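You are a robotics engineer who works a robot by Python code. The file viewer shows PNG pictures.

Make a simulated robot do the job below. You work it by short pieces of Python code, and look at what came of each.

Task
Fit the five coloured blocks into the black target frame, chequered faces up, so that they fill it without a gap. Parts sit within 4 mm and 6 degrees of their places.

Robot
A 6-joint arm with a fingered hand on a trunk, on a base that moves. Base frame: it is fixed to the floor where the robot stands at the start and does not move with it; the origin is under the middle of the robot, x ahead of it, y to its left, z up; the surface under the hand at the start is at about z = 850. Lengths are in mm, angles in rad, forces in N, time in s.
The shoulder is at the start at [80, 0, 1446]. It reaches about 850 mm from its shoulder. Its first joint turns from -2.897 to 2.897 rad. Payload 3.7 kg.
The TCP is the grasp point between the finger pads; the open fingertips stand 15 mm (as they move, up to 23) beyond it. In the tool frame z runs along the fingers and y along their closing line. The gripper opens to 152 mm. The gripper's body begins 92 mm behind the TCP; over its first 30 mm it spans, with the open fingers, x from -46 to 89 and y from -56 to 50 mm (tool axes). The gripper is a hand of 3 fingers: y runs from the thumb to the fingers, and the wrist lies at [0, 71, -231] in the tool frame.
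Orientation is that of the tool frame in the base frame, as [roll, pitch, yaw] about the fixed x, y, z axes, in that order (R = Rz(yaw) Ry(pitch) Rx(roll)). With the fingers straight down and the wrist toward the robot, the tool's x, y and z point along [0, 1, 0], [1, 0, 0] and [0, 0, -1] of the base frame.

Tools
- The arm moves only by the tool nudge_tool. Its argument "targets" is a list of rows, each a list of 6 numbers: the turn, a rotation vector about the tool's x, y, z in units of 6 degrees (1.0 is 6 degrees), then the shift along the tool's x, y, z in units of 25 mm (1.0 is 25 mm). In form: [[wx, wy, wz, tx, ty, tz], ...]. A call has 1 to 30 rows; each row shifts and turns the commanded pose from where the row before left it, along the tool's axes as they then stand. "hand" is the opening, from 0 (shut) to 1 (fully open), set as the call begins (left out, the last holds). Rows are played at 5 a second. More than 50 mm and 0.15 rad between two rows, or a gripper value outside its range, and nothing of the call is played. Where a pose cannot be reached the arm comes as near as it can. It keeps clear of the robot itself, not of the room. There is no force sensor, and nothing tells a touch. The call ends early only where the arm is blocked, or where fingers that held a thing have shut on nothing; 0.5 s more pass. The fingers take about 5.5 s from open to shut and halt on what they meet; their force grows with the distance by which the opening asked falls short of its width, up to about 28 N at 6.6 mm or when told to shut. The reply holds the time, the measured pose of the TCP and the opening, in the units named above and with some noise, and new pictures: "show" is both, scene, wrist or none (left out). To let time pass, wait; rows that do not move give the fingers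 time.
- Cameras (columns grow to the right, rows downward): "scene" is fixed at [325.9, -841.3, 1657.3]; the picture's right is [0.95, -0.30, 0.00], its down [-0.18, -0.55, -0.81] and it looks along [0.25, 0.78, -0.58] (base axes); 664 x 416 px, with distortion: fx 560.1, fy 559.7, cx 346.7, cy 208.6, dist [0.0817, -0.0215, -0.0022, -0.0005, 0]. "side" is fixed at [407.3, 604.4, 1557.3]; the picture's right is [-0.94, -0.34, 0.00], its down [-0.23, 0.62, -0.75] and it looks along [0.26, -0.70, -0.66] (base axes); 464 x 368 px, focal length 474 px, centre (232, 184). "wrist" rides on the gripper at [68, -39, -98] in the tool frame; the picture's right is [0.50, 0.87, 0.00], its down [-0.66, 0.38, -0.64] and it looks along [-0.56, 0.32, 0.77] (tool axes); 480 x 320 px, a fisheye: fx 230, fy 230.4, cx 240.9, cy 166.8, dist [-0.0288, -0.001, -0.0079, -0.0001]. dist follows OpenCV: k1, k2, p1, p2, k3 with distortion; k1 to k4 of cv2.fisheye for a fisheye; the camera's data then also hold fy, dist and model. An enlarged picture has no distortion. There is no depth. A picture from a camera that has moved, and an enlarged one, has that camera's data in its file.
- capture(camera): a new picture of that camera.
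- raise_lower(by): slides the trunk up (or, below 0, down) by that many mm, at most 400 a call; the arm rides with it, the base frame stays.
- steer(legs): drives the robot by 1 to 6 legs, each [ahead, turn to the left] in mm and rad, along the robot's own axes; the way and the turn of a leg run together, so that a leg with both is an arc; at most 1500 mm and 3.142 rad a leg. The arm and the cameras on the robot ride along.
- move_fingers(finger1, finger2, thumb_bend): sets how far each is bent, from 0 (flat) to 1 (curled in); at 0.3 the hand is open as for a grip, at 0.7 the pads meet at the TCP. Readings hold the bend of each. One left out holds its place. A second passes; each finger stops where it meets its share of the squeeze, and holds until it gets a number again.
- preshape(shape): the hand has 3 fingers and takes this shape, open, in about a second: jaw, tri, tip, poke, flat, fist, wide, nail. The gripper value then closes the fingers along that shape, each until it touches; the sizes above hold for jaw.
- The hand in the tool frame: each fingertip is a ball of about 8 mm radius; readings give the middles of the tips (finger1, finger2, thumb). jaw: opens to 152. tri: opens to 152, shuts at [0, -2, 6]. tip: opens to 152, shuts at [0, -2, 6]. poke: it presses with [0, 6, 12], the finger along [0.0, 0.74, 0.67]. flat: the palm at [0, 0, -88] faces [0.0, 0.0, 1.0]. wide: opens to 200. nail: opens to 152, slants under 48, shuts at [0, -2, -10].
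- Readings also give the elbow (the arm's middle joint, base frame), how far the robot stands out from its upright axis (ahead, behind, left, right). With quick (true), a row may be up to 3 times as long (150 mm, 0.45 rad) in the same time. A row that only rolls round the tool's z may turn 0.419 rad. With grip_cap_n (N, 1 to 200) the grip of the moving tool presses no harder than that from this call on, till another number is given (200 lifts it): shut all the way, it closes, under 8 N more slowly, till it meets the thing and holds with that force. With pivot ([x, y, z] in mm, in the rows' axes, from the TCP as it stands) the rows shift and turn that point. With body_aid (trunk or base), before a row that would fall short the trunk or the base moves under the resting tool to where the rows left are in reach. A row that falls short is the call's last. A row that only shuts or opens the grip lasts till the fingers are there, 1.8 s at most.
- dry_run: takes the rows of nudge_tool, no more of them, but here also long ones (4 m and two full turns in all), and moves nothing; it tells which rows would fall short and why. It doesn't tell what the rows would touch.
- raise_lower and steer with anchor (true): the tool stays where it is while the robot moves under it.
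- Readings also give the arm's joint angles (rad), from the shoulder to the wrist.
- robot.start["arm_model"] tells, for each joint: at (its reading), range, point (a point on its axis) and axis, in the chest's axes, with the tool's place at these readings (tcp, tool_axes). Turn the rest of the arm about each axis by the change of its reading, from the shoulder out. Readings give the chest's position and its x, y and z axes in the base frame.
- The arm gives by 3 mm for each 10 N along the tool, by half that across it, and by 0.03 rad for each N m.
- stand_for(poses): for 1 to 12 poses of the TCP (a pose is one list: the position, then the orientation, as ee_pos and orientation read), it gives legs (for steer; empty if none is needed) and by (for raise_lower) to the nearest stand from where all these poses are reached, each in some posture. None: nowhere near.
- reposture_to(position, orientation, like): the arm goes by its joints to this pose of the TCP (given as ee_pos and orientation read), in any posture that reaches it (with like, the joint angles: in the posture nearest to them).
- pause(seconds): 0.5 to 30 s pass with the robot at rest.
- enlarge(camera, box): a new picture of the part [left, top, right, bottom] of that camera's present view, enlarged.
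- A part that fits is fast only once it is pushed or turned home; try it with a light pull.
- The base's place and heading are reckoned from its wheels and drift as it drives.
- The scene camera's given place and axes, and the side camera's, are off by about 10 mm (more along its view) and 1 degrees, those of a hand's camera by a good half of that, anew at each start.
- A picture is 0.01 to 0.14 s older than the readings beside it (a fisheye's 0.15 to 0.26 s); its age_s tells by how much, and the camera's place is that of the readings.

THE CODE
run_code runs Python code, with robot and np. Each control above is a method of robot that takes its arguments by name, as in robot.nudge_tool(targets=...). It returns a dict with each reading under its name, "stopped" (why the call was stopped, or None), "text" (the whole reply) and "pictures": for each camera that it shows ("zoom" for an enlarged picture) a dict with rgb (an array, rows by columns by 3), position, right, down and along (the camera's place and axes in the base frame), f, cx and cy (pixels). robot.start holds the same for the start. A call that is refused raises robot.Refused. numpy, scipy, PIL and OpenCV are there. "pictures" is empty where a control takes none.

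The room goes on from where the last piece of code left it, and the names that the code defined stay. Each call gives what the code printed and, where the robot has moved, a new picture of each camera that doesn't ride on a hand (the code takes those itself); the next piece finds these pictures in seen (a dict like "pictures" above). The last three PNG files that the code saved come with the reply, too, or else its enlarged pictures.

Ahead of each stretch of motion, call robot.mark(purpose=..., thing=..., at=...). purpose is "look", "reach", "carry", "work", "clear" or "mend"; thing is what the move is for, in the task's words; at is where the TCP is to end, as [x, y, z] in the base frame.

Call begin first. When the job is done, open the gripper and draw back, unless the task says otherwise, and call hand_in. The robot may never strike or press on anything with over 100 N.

Request:
begin()

```text
The code runs in /workdir/runs/start0.
time_s: 0.0
ee_pos: [538.4, 21.3, 922.1]
orientation: [-3.141, 0.0, 1.572]
grip_width: 151.9
shape: jaw
bend: [0.3, 0.3, 0.3]
fingertips: [[72.4, 42.5, 5.9], [-72.6, 42.1, 5.3], [-0.4, -84.3, 6.2]]
joint angles: [-0.04, 0.876, 0.0, 0.436, 0.028, -2.011, 0.042]
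elbow: [362.5, 9.7, 1256.5]
trunk travel left (down, up): [-806.0, 34.0]
robot x, y, heading: [0.6, 0.3, 0.001]
stands out: [660.0, 268.0, 304.0, 304.0]
chest position: [0.2, -0.7, 1444.2]
chest axes: [[1.0, 0.0, 0.0], [0.0, 1.0, 0.0], [0.0, 0.0, 1.0]]
at 0 s; pictures: scene, side
```

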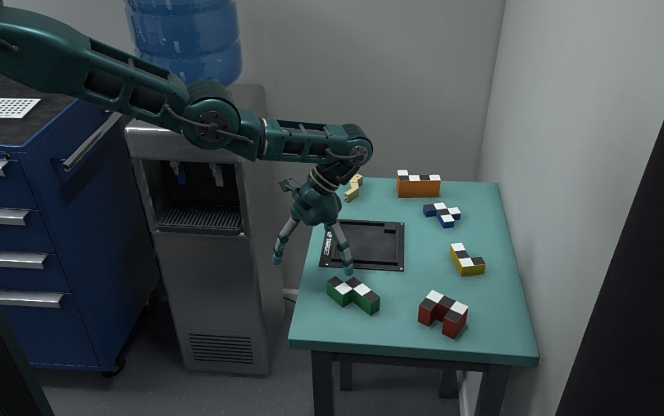

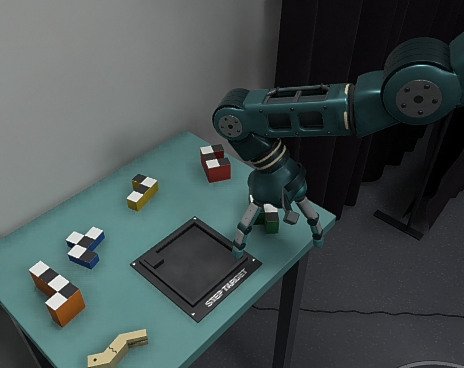

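```python
from PIL import Image
import json
print({k:v for k,v in robot.start.items() if k not in('pictures','text')})
def save(p,n):
    Image.fromarray(np.asarray(p['rgb']).astype(np.uint8)).save(n)
def meta(p): return {k:v for k,v in p.items() if k!='rgb'}
for k,p in robot.start['pictures'].items(): print(k, meta(p))
z1=robot.enlarge(camera='scene',box=[290,150,530,360])['pictures']['zoom']; save(z1,'z1.png'); print(meta(z1),z1['rgb'].shape)
z2=robot.enlarge(camera='side',box=[10,120,330,368])['pictures']['zoom']; save(z2,'z2.png'); print(meta(z2),z2['rgb'].shape)
w=robot.capture(camera='wrist')['pictures']['wrist']; save(w,'w.png'); print(meta(w))
```

```text
{'stopped': None, 'time_s': 0.0, 'ee_pos': [538.4, 21.3, 922.1], 'orientation': [-3.141, 0.0, 1.572], 'grip_width': 151.9, 'shape': 'jaw', 'bend': [0.3, 0.3, 0.3], 'fingertips': [[72.4, 42.5, 5.9], [-72.6, 42.1, 5.3], [-0.4, -84.3, 6.2]], 'joint angles': [-0.04, 0.876, 0.0, 0.436, 0.028, -2.011, 0.042], 'elbow': [362.5, 9.7, 1256.5], 'trunk travel left (down, up)': [-806.0, 34.0], 'robot x, y, heading': [0.6, 0.3, 0.001], 'stands out': [660.0, 268.0, 304.0, 304.0], 'chest position': [0.2, -0.7, 1444.2], 'chest axes': [[1.0, 0.0, 0.0], [0.0, 1.0, 0.0], [0.0, 0.0, 1.0]], 'arm_model': {'at': [-0.03979, 0.8765, 0.0, 0.43598, 0.0281, -2.0101, 0.04241], 'range': [[-2.86234, 2.86234], [-1.15192, 2.16421], [0.0, 0.0], [0.03491, 2.56563], [-2.86234, 2.86234], [-2.00713, 0.95993], [-3.00197, 3.00197]], 'point': [[79.9, 0.0, 98.3], [79.9, 0.0, 0.1], [158.6, 3.1, -65.4], [364.4, 11.3, -191.4], [436.4, 14.2, -246.7], [608.3, 21.0, -292.1], [563.3, 21.0, -345.7]], 'axis': [[0.0, 0.0, -1.0], [0.0398, -0.9992, 0.0], [0.0, 0.0, 0.0], [0.0398, -0.9992, 0.0], [0.9661, 0.0385, -0.2554], [0.0326, -0.9991, -0.0272], [-0.6427, -0.0001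, -0.7661]], 'slides': [False, False, False, False, False, False, False], 'tcp': [537.6, 21.0, -522.7], 'tool_axes': [[0.0, 1.0, -0.0001], [1.0, 0.0, 0.0001], [0.0001, -0.0001, -1.0]]}}
scene {'position': array([ 325.9, -841.3, 1657.3]), 'right': array([ 0.9527, -0.304 ,  0.    ]), 'down': array([-0.1765, -0.5532, -0.8141]), 'along': array([ 0.2475,  0.7756, -0.5807]), 'f': 560.1, 'cx': 346.7, 'cy': 208.6, 'fy': 559.7, 'dist': array([ 0.0817, -0.0215, -0.0022, -0.0005,  0.    ]), 'model': 'radial', 'age_s': 0.072}
wrist {'position': array([ 498.9,   87.7, 1021.5]), 'right': array([0.8654, 0.5011, 0.002 ]), 'down': array([ 0.3823, -0.6627,  0.6439]), 'along': array([ 0.3241, -0.5565, -0.7651]), 'f': 230.0, 'cx': 240.9, 'cy': 166.8, 'fy': 230.4, 'dist': array([-0.0288, -0.001 , -0.0079, -0.0001]), 'model': 'fisheye', 'age_s': 0.206}
side {'position': array([ 407.3,  604.4, 1557.3]), 'right': array([-0.9399, -0.3415,  0.    ]), 'down': array([-0.2267,  0.6242, -0.7477]), 'along': array([ 0.2553, -0.7027, -0.6641]), 'f': 474.4, 'cx': 232.0, 'cy': 184.0, 'age_s': 0.093}
{'position': array([ 325.9, -841.3, 1657.3]), 'right': array([ 0.9527, -0.304 ,  0.    ]), 'down': array([-0.1765, -0.5532, -0.8141]), 'along': array([ 0.2475,  0.7756, -0.5807]), 'f': 1110.8, 'cx': 207.8, 'cy': 115.9, 'age_s': 0.072} (415, 664, 3)
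{'position': array([ 407.3,  604.4, 1557.3]), 'right': array([-0.9399, -0.3415,  0.    ]), 'down': array([-0.2267,  0.6242, -0.7477]), 'along': array([ 0.2553, -0.7027, -0.6641]), 'f': 687.9, 'cx': 321.9, 'cy': 101.2, 'age_s': 0.093} (368, 464, 3)
{'position': array([ 498.9,   87.7, 1021.5]), 'right': array([0.8654, 0.5011, 0.002 ]), 'down': array([ 0.3823, -0.6627,  0.6439]), 'along': array([ 0.3241, -0.5565, -0.7651]), 'f': 230.0, 'cx': 240.9, 'cy': 166.8, 'fy': 230.4, 'dist': array([-0.0288, -0.001 , -0.0079, -0.0001]), 'model': 'fisheye', 'age_s': 0.206}
at 0 s; pictures: z1.png, z2.png, w.png
```

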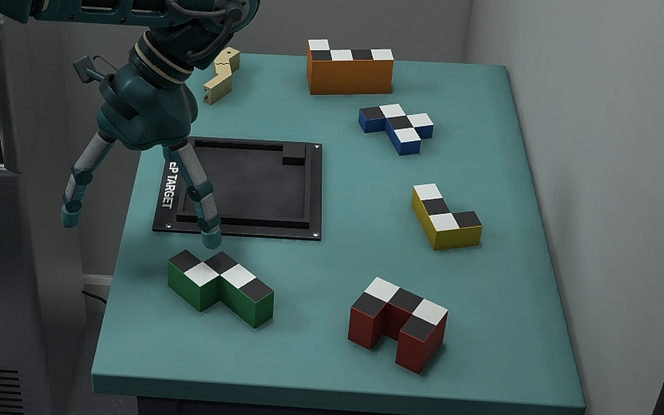

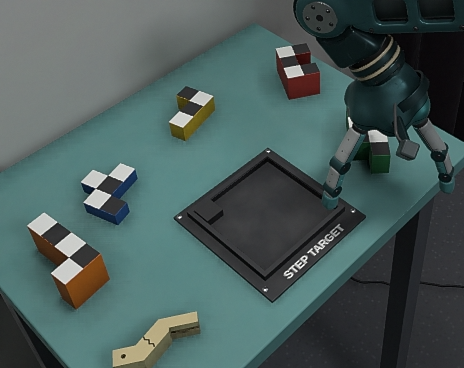

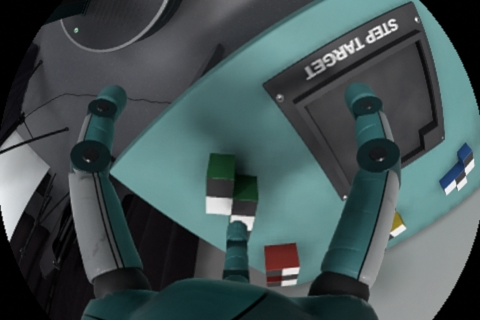

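```python
Z={}
def zoom(cam,cx,cy,w,name):
    W,H=(664,416) if cam=='scene' else ((464,368) if cam=='side' else (480,320))
    h=w*H/W
    p=robot.enlarge(camera=cam,box=[int(cx-w/2),int(cy-h/2),int(cx+w/2),int(cy+h/2)])['pictures']['zoom']
    Z[name]=p
    return p
def up(p,n,s=2):
    im=Image.fromarray(np.asarray(p['rgb']).astype(np.uint8))
    im.resize((im.width*s,im.height*s),Image.BICUBIC).save(n)
zoom('scene',363,246,112,'s_frame');zoom('scene',353,296,112,'s_green');zoom('scene',443,314,112,'s_red');zoom('scene',467,259,112,'s_yellow');zoom('scene',441,213,112,'s_blue');zoom('scene',418,184,112,'s_orange')
zoom('side',196,269,145,'d_frame');zoom('side',265,214,78,'d_green');zoom('side',215,163,78,'d_red');zoom('side',142,192,78,'d_yellow');zoom('side',85,247,78,'d_blue');zoom('side',57,293,95,'d_orange')
for k in Z: up(Z[k],k+'.png'); print(k,Z[k]['rgb'].shape,Z[k]['f'],Z[k]['cx'],Z[k]['cy'])
up(Z['s_frame'],'s_frame.png');up(Z['d_frame'],'d_frame.png');up(Z['s_green'],'s_green.png')
import os;print(os.getcwd())
```

```text
s_frame (415, 664, 3) 3272.7 236.8 -8.2
s_green (415, 664, 3) 3280.3 295.1 -301.0
s_red (415, 664, 3) 3280.3 -229.0 -405.0
s_yellow (415, 664, 3) 3280.3 -368.7 -84.6
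s_blue (415, 664, 3) 3276.4 -217.4 184.5
s_orange (415, 664, 3) 3276.4 -83.6 353.8
d_frame (368, 464, 3) 1518.1 348.8 -86.4
d_green (368, 464, 3) 2822.1 35.7 8.5
d_red (368, 464, 3) 2822.1 333.1 311.9
d_yellow (368, 464, 3) 2822.1 767.4 139.4
d_blue (368, 464, 3) 2822.1 1106.5 -187.8
d_orange (368, 464, 3) 2317.1 1089.2 -345.9
/workdir/runs/start0
at 0 s; pictures: s_frame.png, d_frame.png, s_green.png
```

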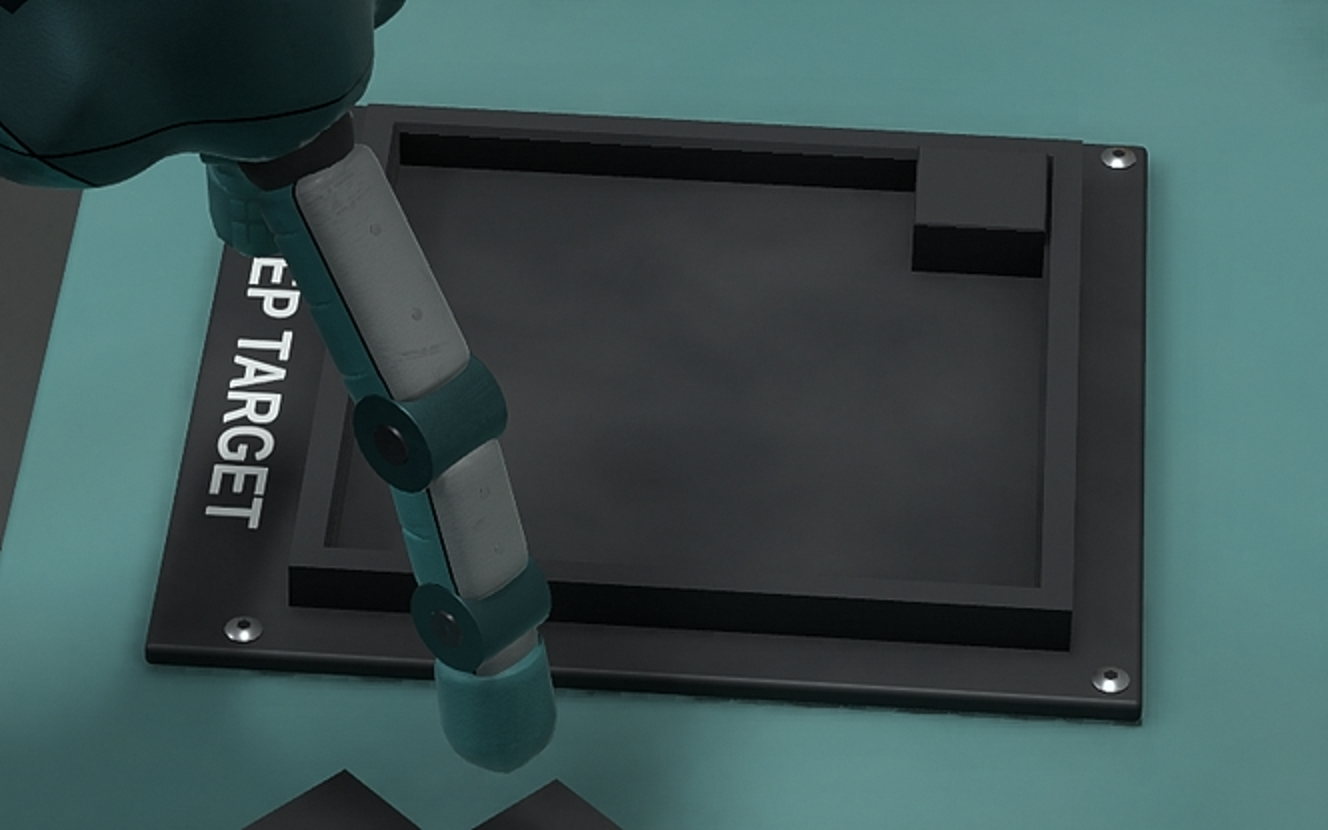

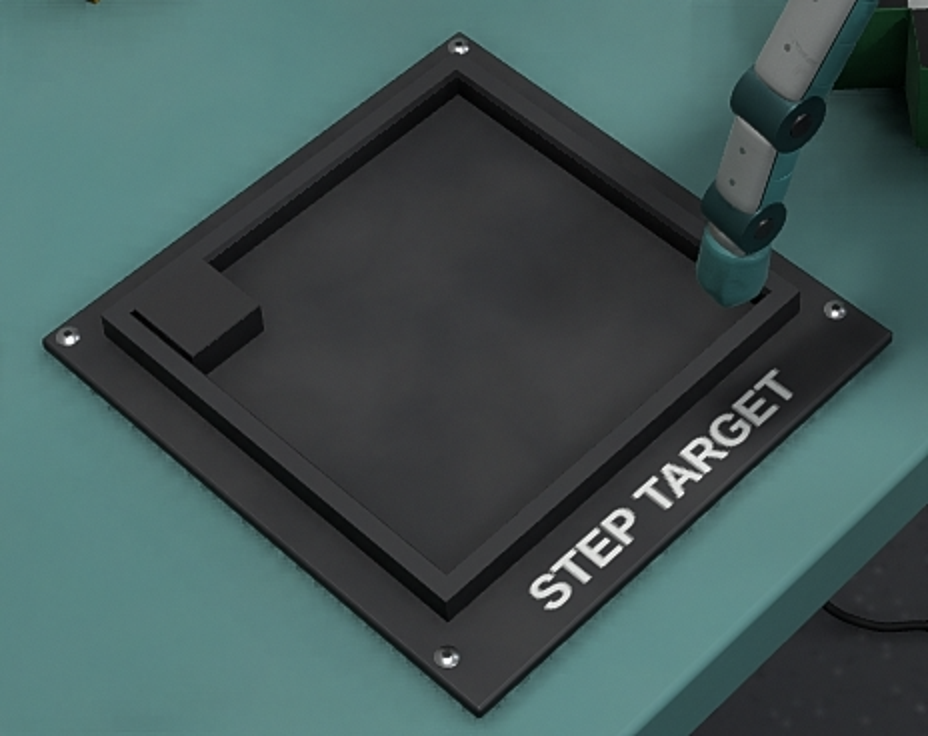

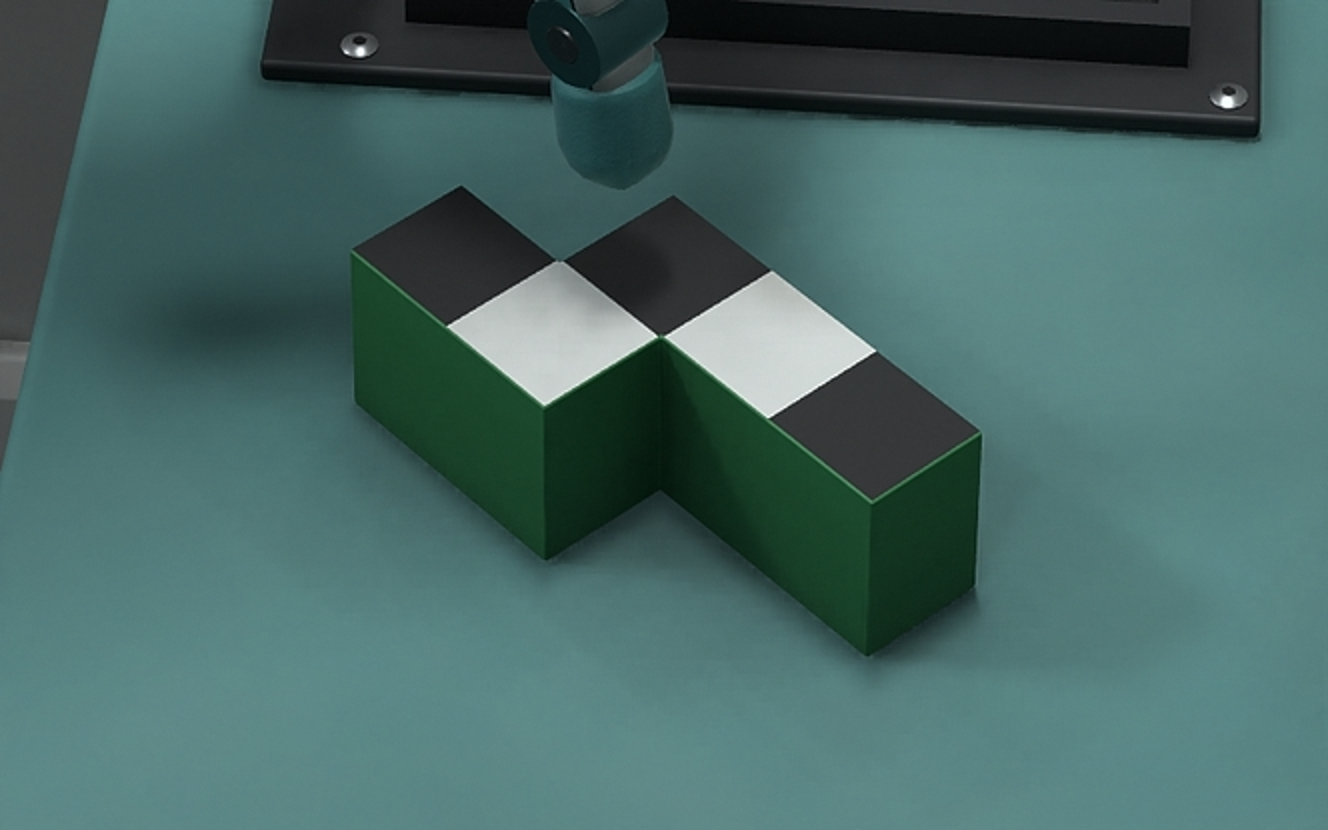

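View /workdir/runs/start0/s_red.png

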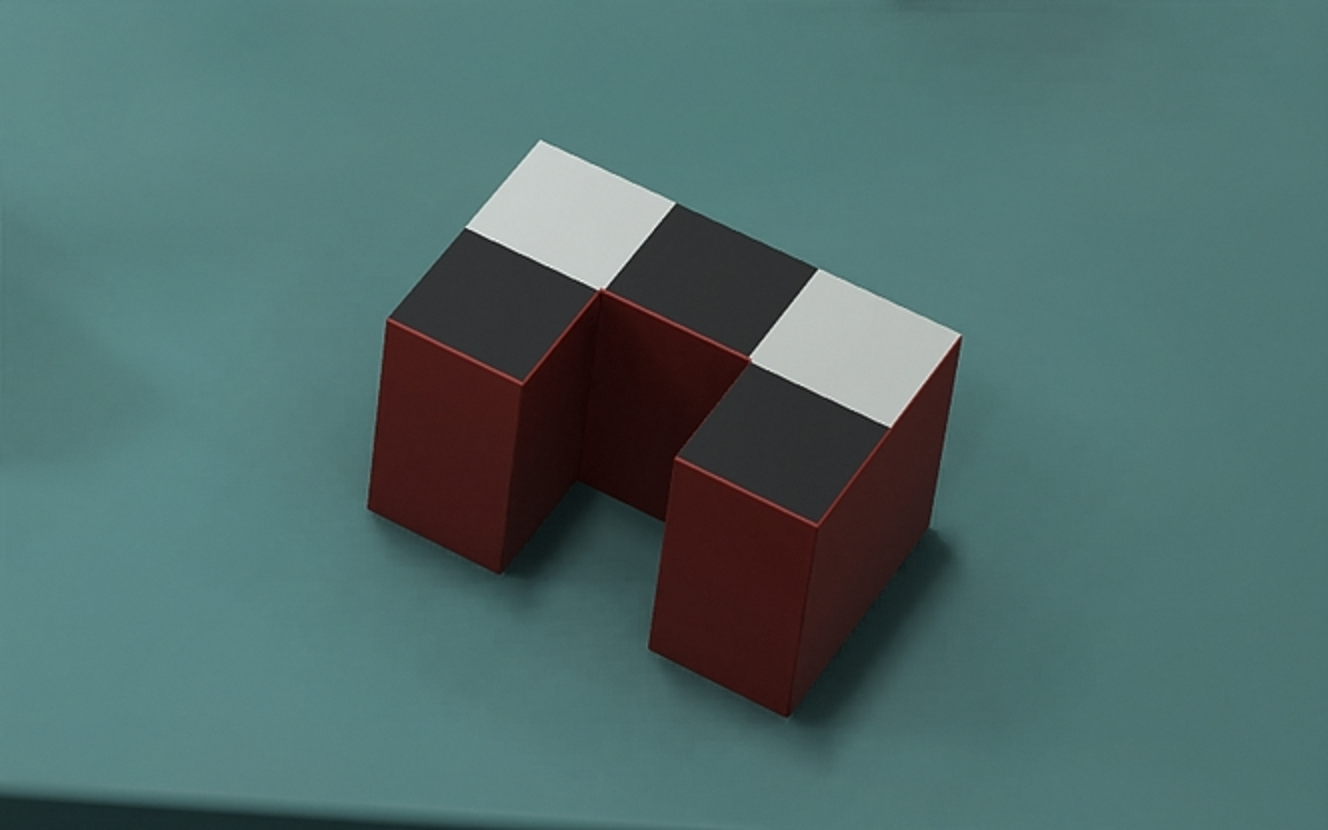

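View /workdir/runs/start0/s_yellow.png

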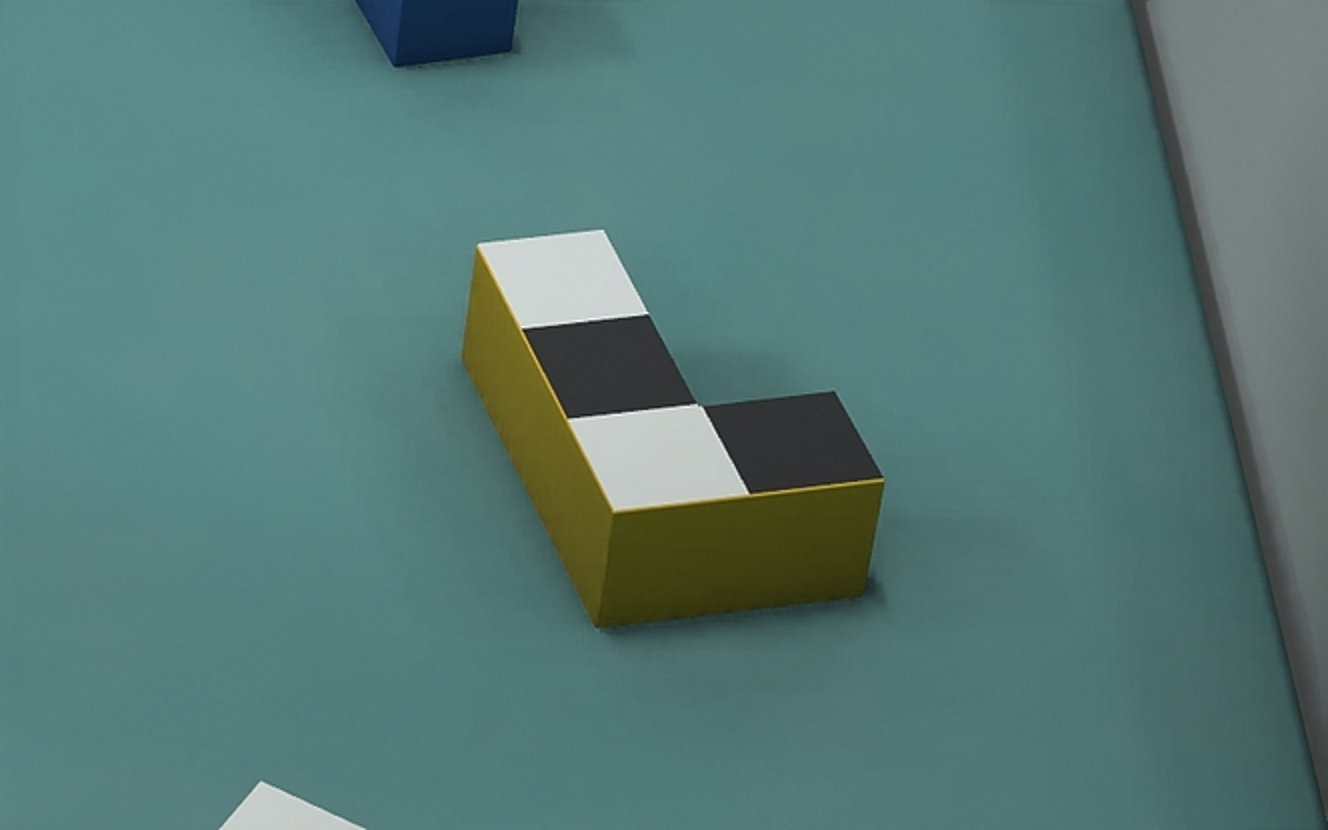

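View /workdir/runs/start0/s_blue.png

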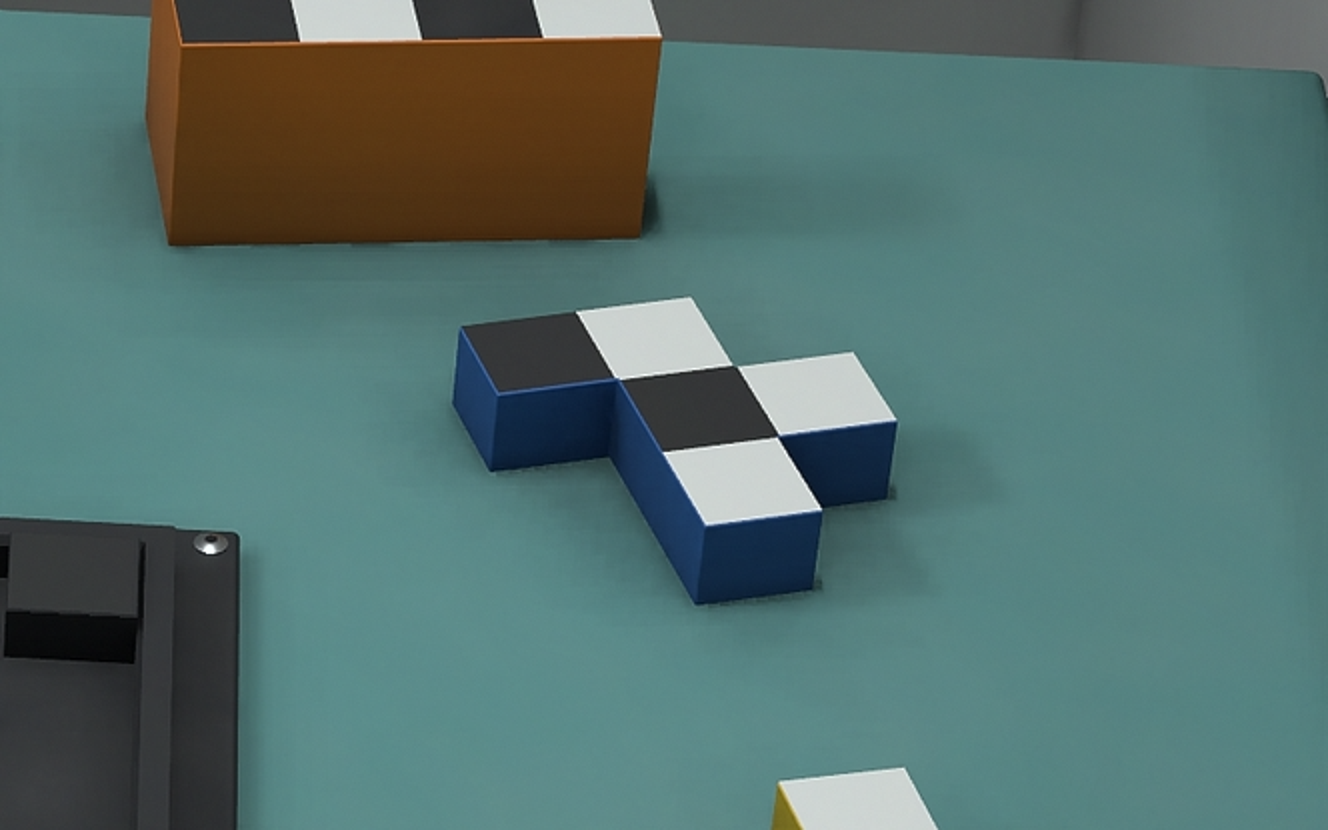

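View /workdir/runs/start0/s_orange.png

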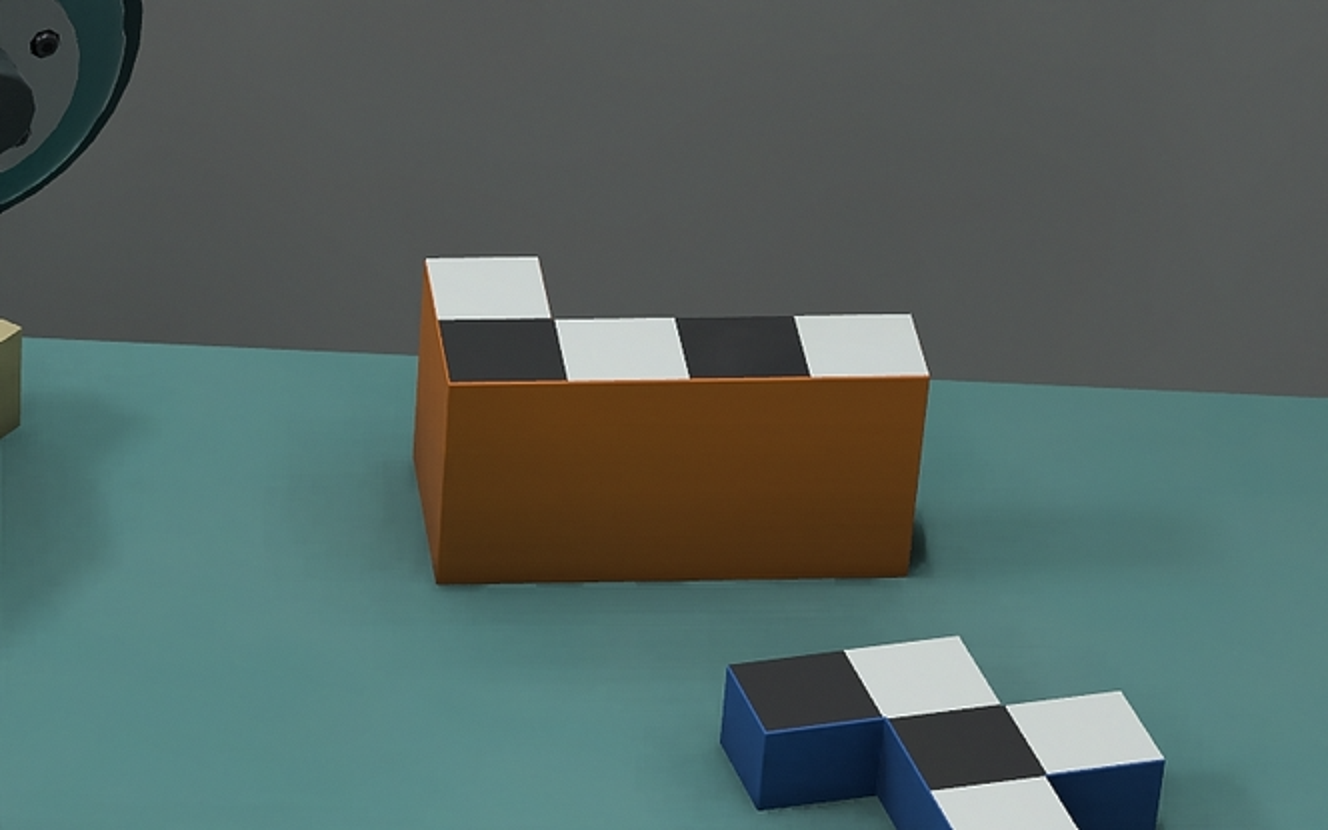

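View /workdir/runs/start0/d_red.png

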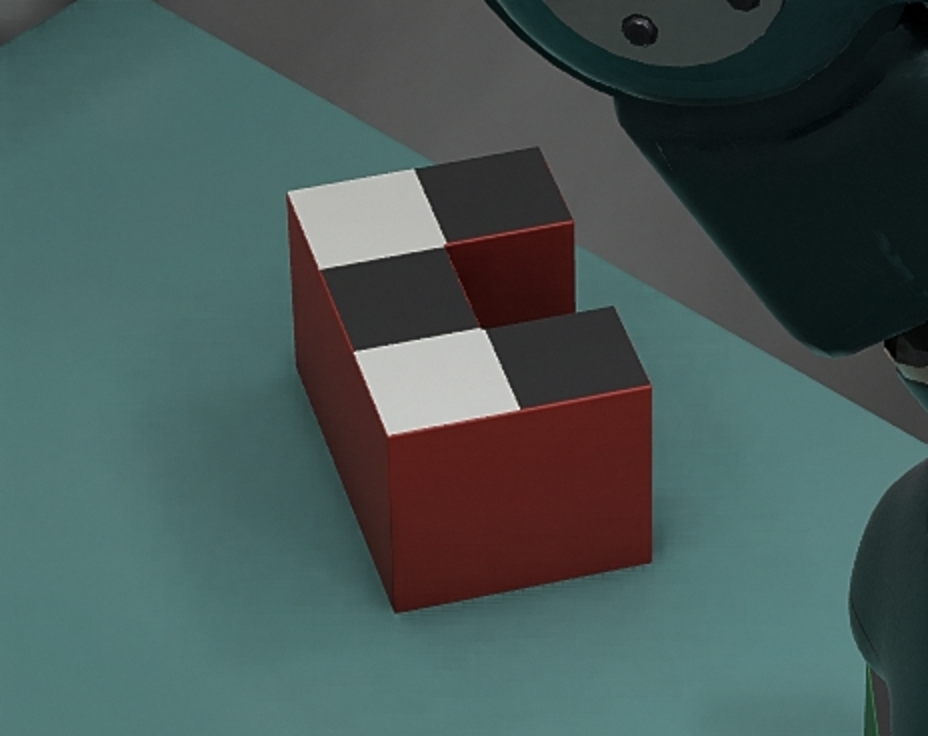

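View /workdir/runs/start0/d_yellow.png

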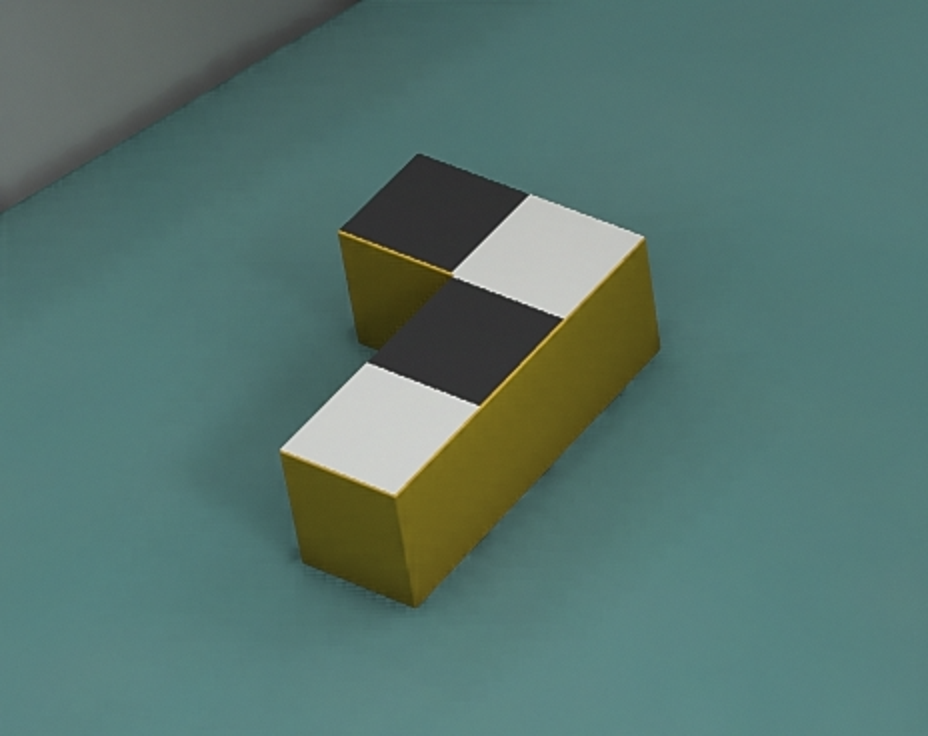

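View /workdir/runs/start0/d_blue.png

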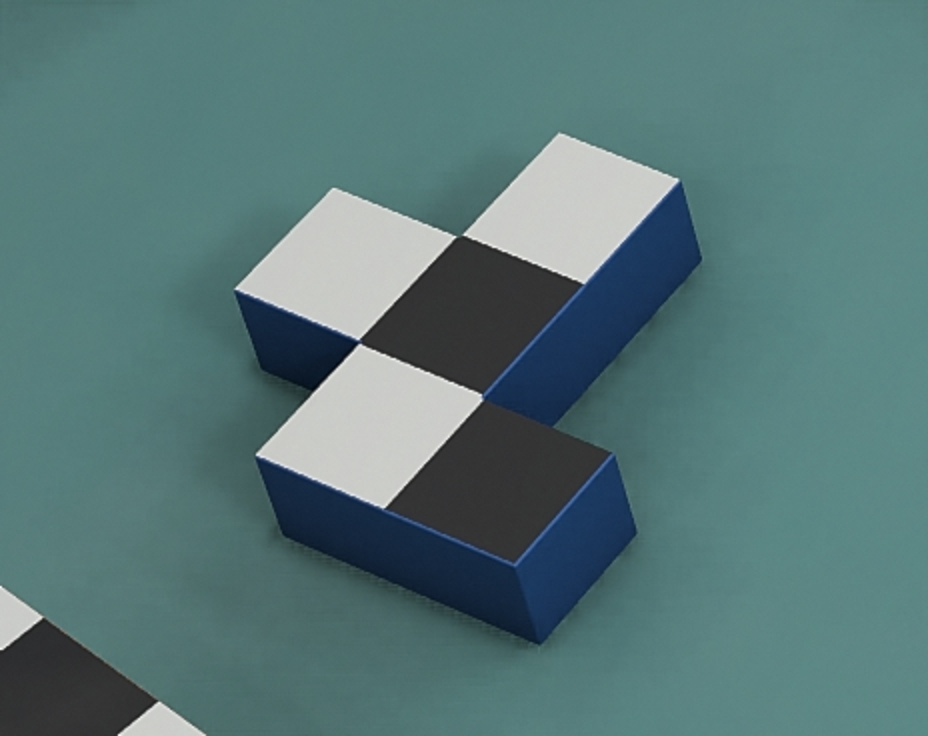

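View /workdir/runs/start0/d_orange.png

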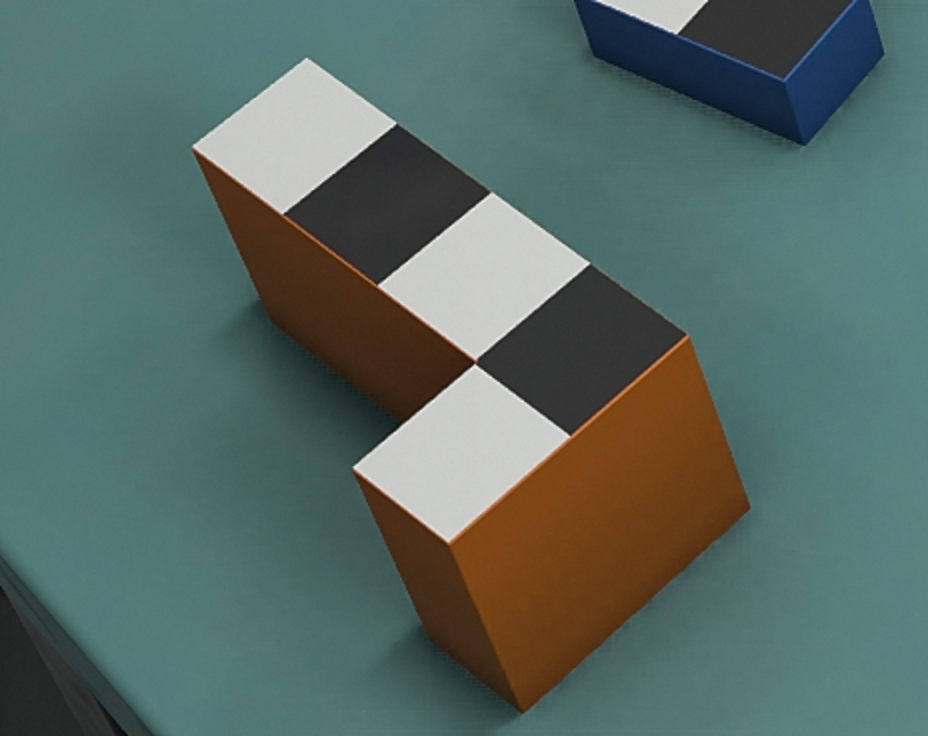

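View /workdir/runs/start0/d_green.png

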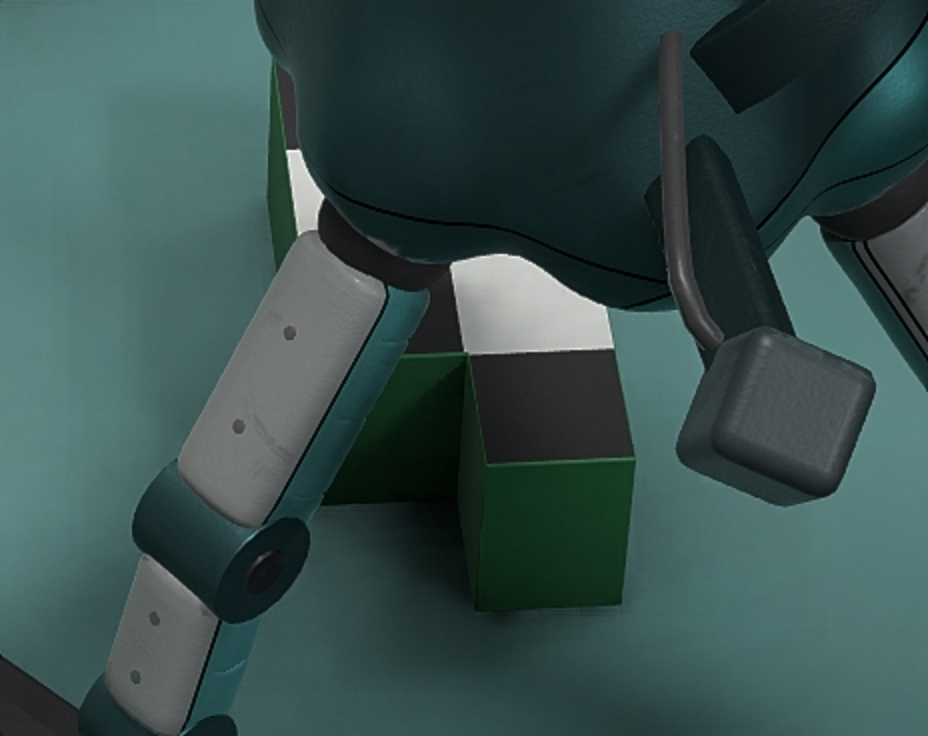

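```python
from scipy.spatial.transform import Rotation as Rot
from scipy.optimize import least_squares
import cv2
np.set_printoptions(precision=2,suppress=True,linewidth=160)
CELLS={'orange':{(0,0):0,(1,0):1,(2,0):0,(3,0):1,(0,1):1},
'blue':{(1,0):1,(1,1):0,(2,1):1,(1,2):1,(0,2):0},
'yellow':{(0,0):1,(1,0):0,(0,1):0,(0,2):1},
'red':{(0,0):0,(2,0):0,(0,1):1,(1,1):0,(2,1):1},
'green':{(0,0):0,(1,0):1,(1,1):0,(2,1):1,(3,1):0}}
OBS={
's_orange':{(0,0,1):(449,383),(4,0,1):(930,377),(4,1,1):(911,314),(1,1,1):(553,319),(1,2,1):(538,257),(0,2,1):(426,258),(0,0,0):(437,584),(4,0,0):(908,576),(0,2,0):(414,462)},
'd_orange':{(0,0,1):(689,335),(4,0,1):(307,58),(4,1,1):(192,148),(1,1,1):(475,362),(1,2,1):(353,468),(0,2,1):(450,544),(0,0,0):(750,507),(0,2,0):(524,713),(1,2,0):(428,637),(4,1,0):(272,319)},
's_blue':{(1,0,1):(705,526),(2,0,1):(822,511),(2,1,1):(779,436),(3,1,1):(897,420),(3,2,1):(853,352),(2,2,1):(735,365),(2,3,1):(691,297),(0,3,1):(461,326),(0,2,1):(498,393),(1,2,1):(618,379),(1,0,0):(696,604),(2,0,0):(813,588),(3,1,0):(888,497),(0,2,0):(492,471),(0,3,0):(453,403)},
'd_blue':{(1,0,1):(681,180),(2,0,1):(560,133),(2,1,1):(460,236),(3,1,1):(333,188),(3,2,1):(235,290),(2,2,1):(359,342),(2,3,1):(256,456),(0,3,1):(515,566),(0,2,1):(614,454),(1,2,1):(484,398),(1,0,0):(702,260),(0,2,0):(637,532),(0,3,0):(541,645),(2,3,0):(283,535),(3,2,0):(261,369)},
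's_yellow':{(0,0,1):(613,512),(2,0,1):(885,479),(2,1,1):(835,391),(1,1,1):(700,405),(1,3,1):(604,230),(0,3,1):(477,244),(0,0,0):(598,628),(2,0,0):(864,595),(0,3,0):(462,359)},
'd_yellow':{(0,0,1):(645,237),(2,0,1):(418,153),(2,1,1):(339,231),(1,1,1):(453,275),(1,3,1):(280,452),(0,3,1):(397,497),(0,0,0):(661,349),(0,3,0):(416,607),(1,3,0):(302,561),(2,1,0):(359,342)},
's_red':{(0,0,1):(388,320),(1,0,1):(522,384),(1,1,1):(602,290),(2,1,1):(750,358),(2,0,1):(677,457),(3,0,1):(818,526),(3,2,1):(962,336),(0,2,1):(541,140),(0,0,0):(368,508),(1,0,0):(500,574),(2,0,0):(649,648),(3,0,0):(787,717),(3,2,0):(930,526)},
'd_red':{(0,0,1):(651,385),(1,0,1):(614,306),(1,1,1):(483,328),(2,1,1):(445,245),(2,0,1):(574,221),(3,0,1):(539,147),(3,2,1):(287,192),(0,2,1):(388,436),(0,0,0):(652,562),(0,2,0):(396,612),(3,2,0):(297,369)},
's_green':{(0,0,1):(352,250),(2,0,1):(545,406),(2,1,1):(661,337),(4,1,1):(873,503),(4,2,1):(982,433),(1,2,1):(673,195),(1,1,1):(559,261),(0,1,1):(461,185),(0,0,0):(355,402),(2,0,0):(546,560),(4,1,0):(868,657),(4,2,0):(975,586),(2,1,0):(661,490)},
'd_green':{(0,0,1):(635,458),(0,1,1):(485,463),(1,1,1):(467,353),(0,0,0):(621,603),(0,1,0):(476,610)}}
SCREW={'s_frame':{0:(243,625),1:(1111,676),2:(1118,154)},'d_frame':{0:(835,308),1:(459,45),2:(67,334),3:(447,656)}}
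def corner(name,i,j,c,s):
    C=CELLS[name]; d=np.zeros(2)
    for a in(0,1):
        for b in (0,1):
            if (i-1+a,j-1+b) in C: d+=[2*a-1,2*b-1]
    return np.array([i,j])*c+np.sign(d)*s
def camR(p):
    M=np.array([p['right'],p['down'],p['along']]).T
    U,_,V=np.linalg.svd(M); return U@V
def proj(p,X,off):
    R0=camR(p); R=R0@Rot.from_rotvec(off[3:6]).as_matrix(); t=np.array(p['position'])+R0@off[:3]
    q=(np.atleast_2d(X)-t)@R
    x,y=q[:,0]/q[:,2],q[:,1]/q[:,2]
    if p.get('model')=='fisheye':
        r=np.hypot(q[:,0],q[:,1]); th=np.arctan2(r,q[:,2]);k=p['dist']
        td=th*(1+k[0]*th**2+k[1]*th**4+k[2]*th**6+k[3]*th**8); x,y=td*q[:,0]/r,td*q[:,1]/r
    elif p.get('model')=='radial':
        k1,k2,p1,p2,k3=p['dist'];r2=x*x+y*y;g=1+k1*r2+k2*r2**2+k3*r2**3
        x,y=x*g+2*p1*x*y+p2*(r2+2*x*x),y*g+p1*(r2+2*y*y)+2*p2*x*y
    return np.c_[p['f']*x+p['cx'],p.get('fy',p['f'])*y+p['cy']]
def R2(a): return np.array([[np.cos(a),-np.sin(a)],[np.sin(a),np.cos(a)]])
def hit(p,uv,z,off=np.zeros(6)):
    R0=camR(p); R=R0@Rot.from_rotvec(off[3:6]).as_matrix(); t=np.array(p['position'])+R0@off[:3]
    d=R@np.array([(uv[0]-p['cx'])/p['f'],(uv[1]-p['cy'])/p['f'],1]); return t+d*(z-t[2])/d[2]
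names=list(CELLS)
x0=[0]*12+[850,30,0.5]
for n in names:
    o=OBS['s_'+n]; ks=[k for k in o if k[2]==0]
    a=hit(Z['s_'+n],np.array(o[ks[0]])/2,850)[:2];b=hit(Z['s_'+n],np.array(o[ks[1]])/2,850)[:2]
    th=np.arctan2(*(b-a)[::-1]); x0+=list(a-R2(th)@np.array(ks[0][:2])*30)+[th,40]
for i in range(3): x0+=list(hit(Z['s_frame'],np.array(SCREW['s_frame'][i])/2,858)[:2])
x0+=[8]
def res(x):
    r=[]
    for k,o in OBS.items():
        n=k[2:];P=x[15+4*names.index(n):][:4];off=x[:6] if k[0]=='s' else x[6:12]
        X=np.array([[*(P[:2]+R2(P[2])@corner(n,i,j,x[13],x[14])),x[12]+t*P[3]] for i,j,t in o])
        r+=list(((proj(Z[k],X,off)-np.array(list(o.values()))/2)/0.5).ravel())
    for k in SCREW:
        off=x[:6] if k[0]=='s' else x[6:12]
        for i in range(3): r+=list((proj(Z[k],[*x[35+2*i:37+2*i],x[12]+x[41]],off)[0]-np.array(SCREW[k][i])/2)/0.8)
    for o in (x[:6],x[6:12]): r+=list(o[:3]/[7,7,12])+list(o[3:]/0.012)
    r.append((x[12]-850)/5)
    return np.array(r)
S=least_squares(res,np.array(x0,float),x_scale='jac');x=S.x
print('rms',np.sqrt(np.mean(S.fun**2)),np.abs(S.fun).max());print(x[:3],np.degrees(x[3:6]),x[6:9],np.degrees(x[9:12]),x[12:15])
for i,n in enumerate(names): P=x[15+4*i:][:4];print(n,P[:2],np.degrees(P[2]),P[3])
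print(x[35:])
def enh(p,n,g=3,s=2):
    a=np.clip(np.asarray(p['rgb']).astype(float)*g,0,255).astype(np.uint8);im=Image.fromarray(a);im.resize((im.width*s,im.height*s),Image.BICUBIC).save(n)
enh(Z['s_frame'],'a.png');enh(Z['d_frame'],'b.png',s=3)
p=zoom('wrist',350,100,280,'w_frame');enh(p,'c.png',2,3);print(meta(p))
```

```text
rms 0.866197118748256 5.362322399672507
[-0.35  1.95  5.5 ] [ 0.19 -0.21 -0.04] [-0.05 -3.3  -6.56] [-0.38  0.18  0.  ] [849.35  25.95   0.53]
orange [805.17 247.96] -15.943414947130567 51.74431889486918
blue [832.63  98.52] -5.550956123701978 19.774490251477335
yellow [820.62 -67.06] -7.7322287769625255 27.634809064185472
red [ 682.27 -156.16] -53.336174926041004 43.76538589980594
green [535.65 -32.14] -66.46159333194257 35.83204947752191
[561.36  52.66 709.05  -9.06 770.64 138.92   6.09]
Traceback (most recent call last):
  File "code3", line 74, in <module>
    p=zoom('wrist',350,100,280,'w_frame');enh(p,'c.png',2,3);print(meta(p))
  File "code2", line 6, in zoom
    p=robot.enlarge(camera=cam,box=[int(cx-w/2),int(cy-h/2),int(cx+w/2),int(cy+h/2)])['pictures']['zoom']
      ~~~~~~~~~~~~~^^^^^^^^^^^^^^^^^^^^^^^^^^^^^^^^^^^^^^^^^^^^^^^^^^^^^^^^^^^^^^^^^^
Refused: 490 is not a number from 0 to 480
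at 0 s; pictures: a.png, b.png
```

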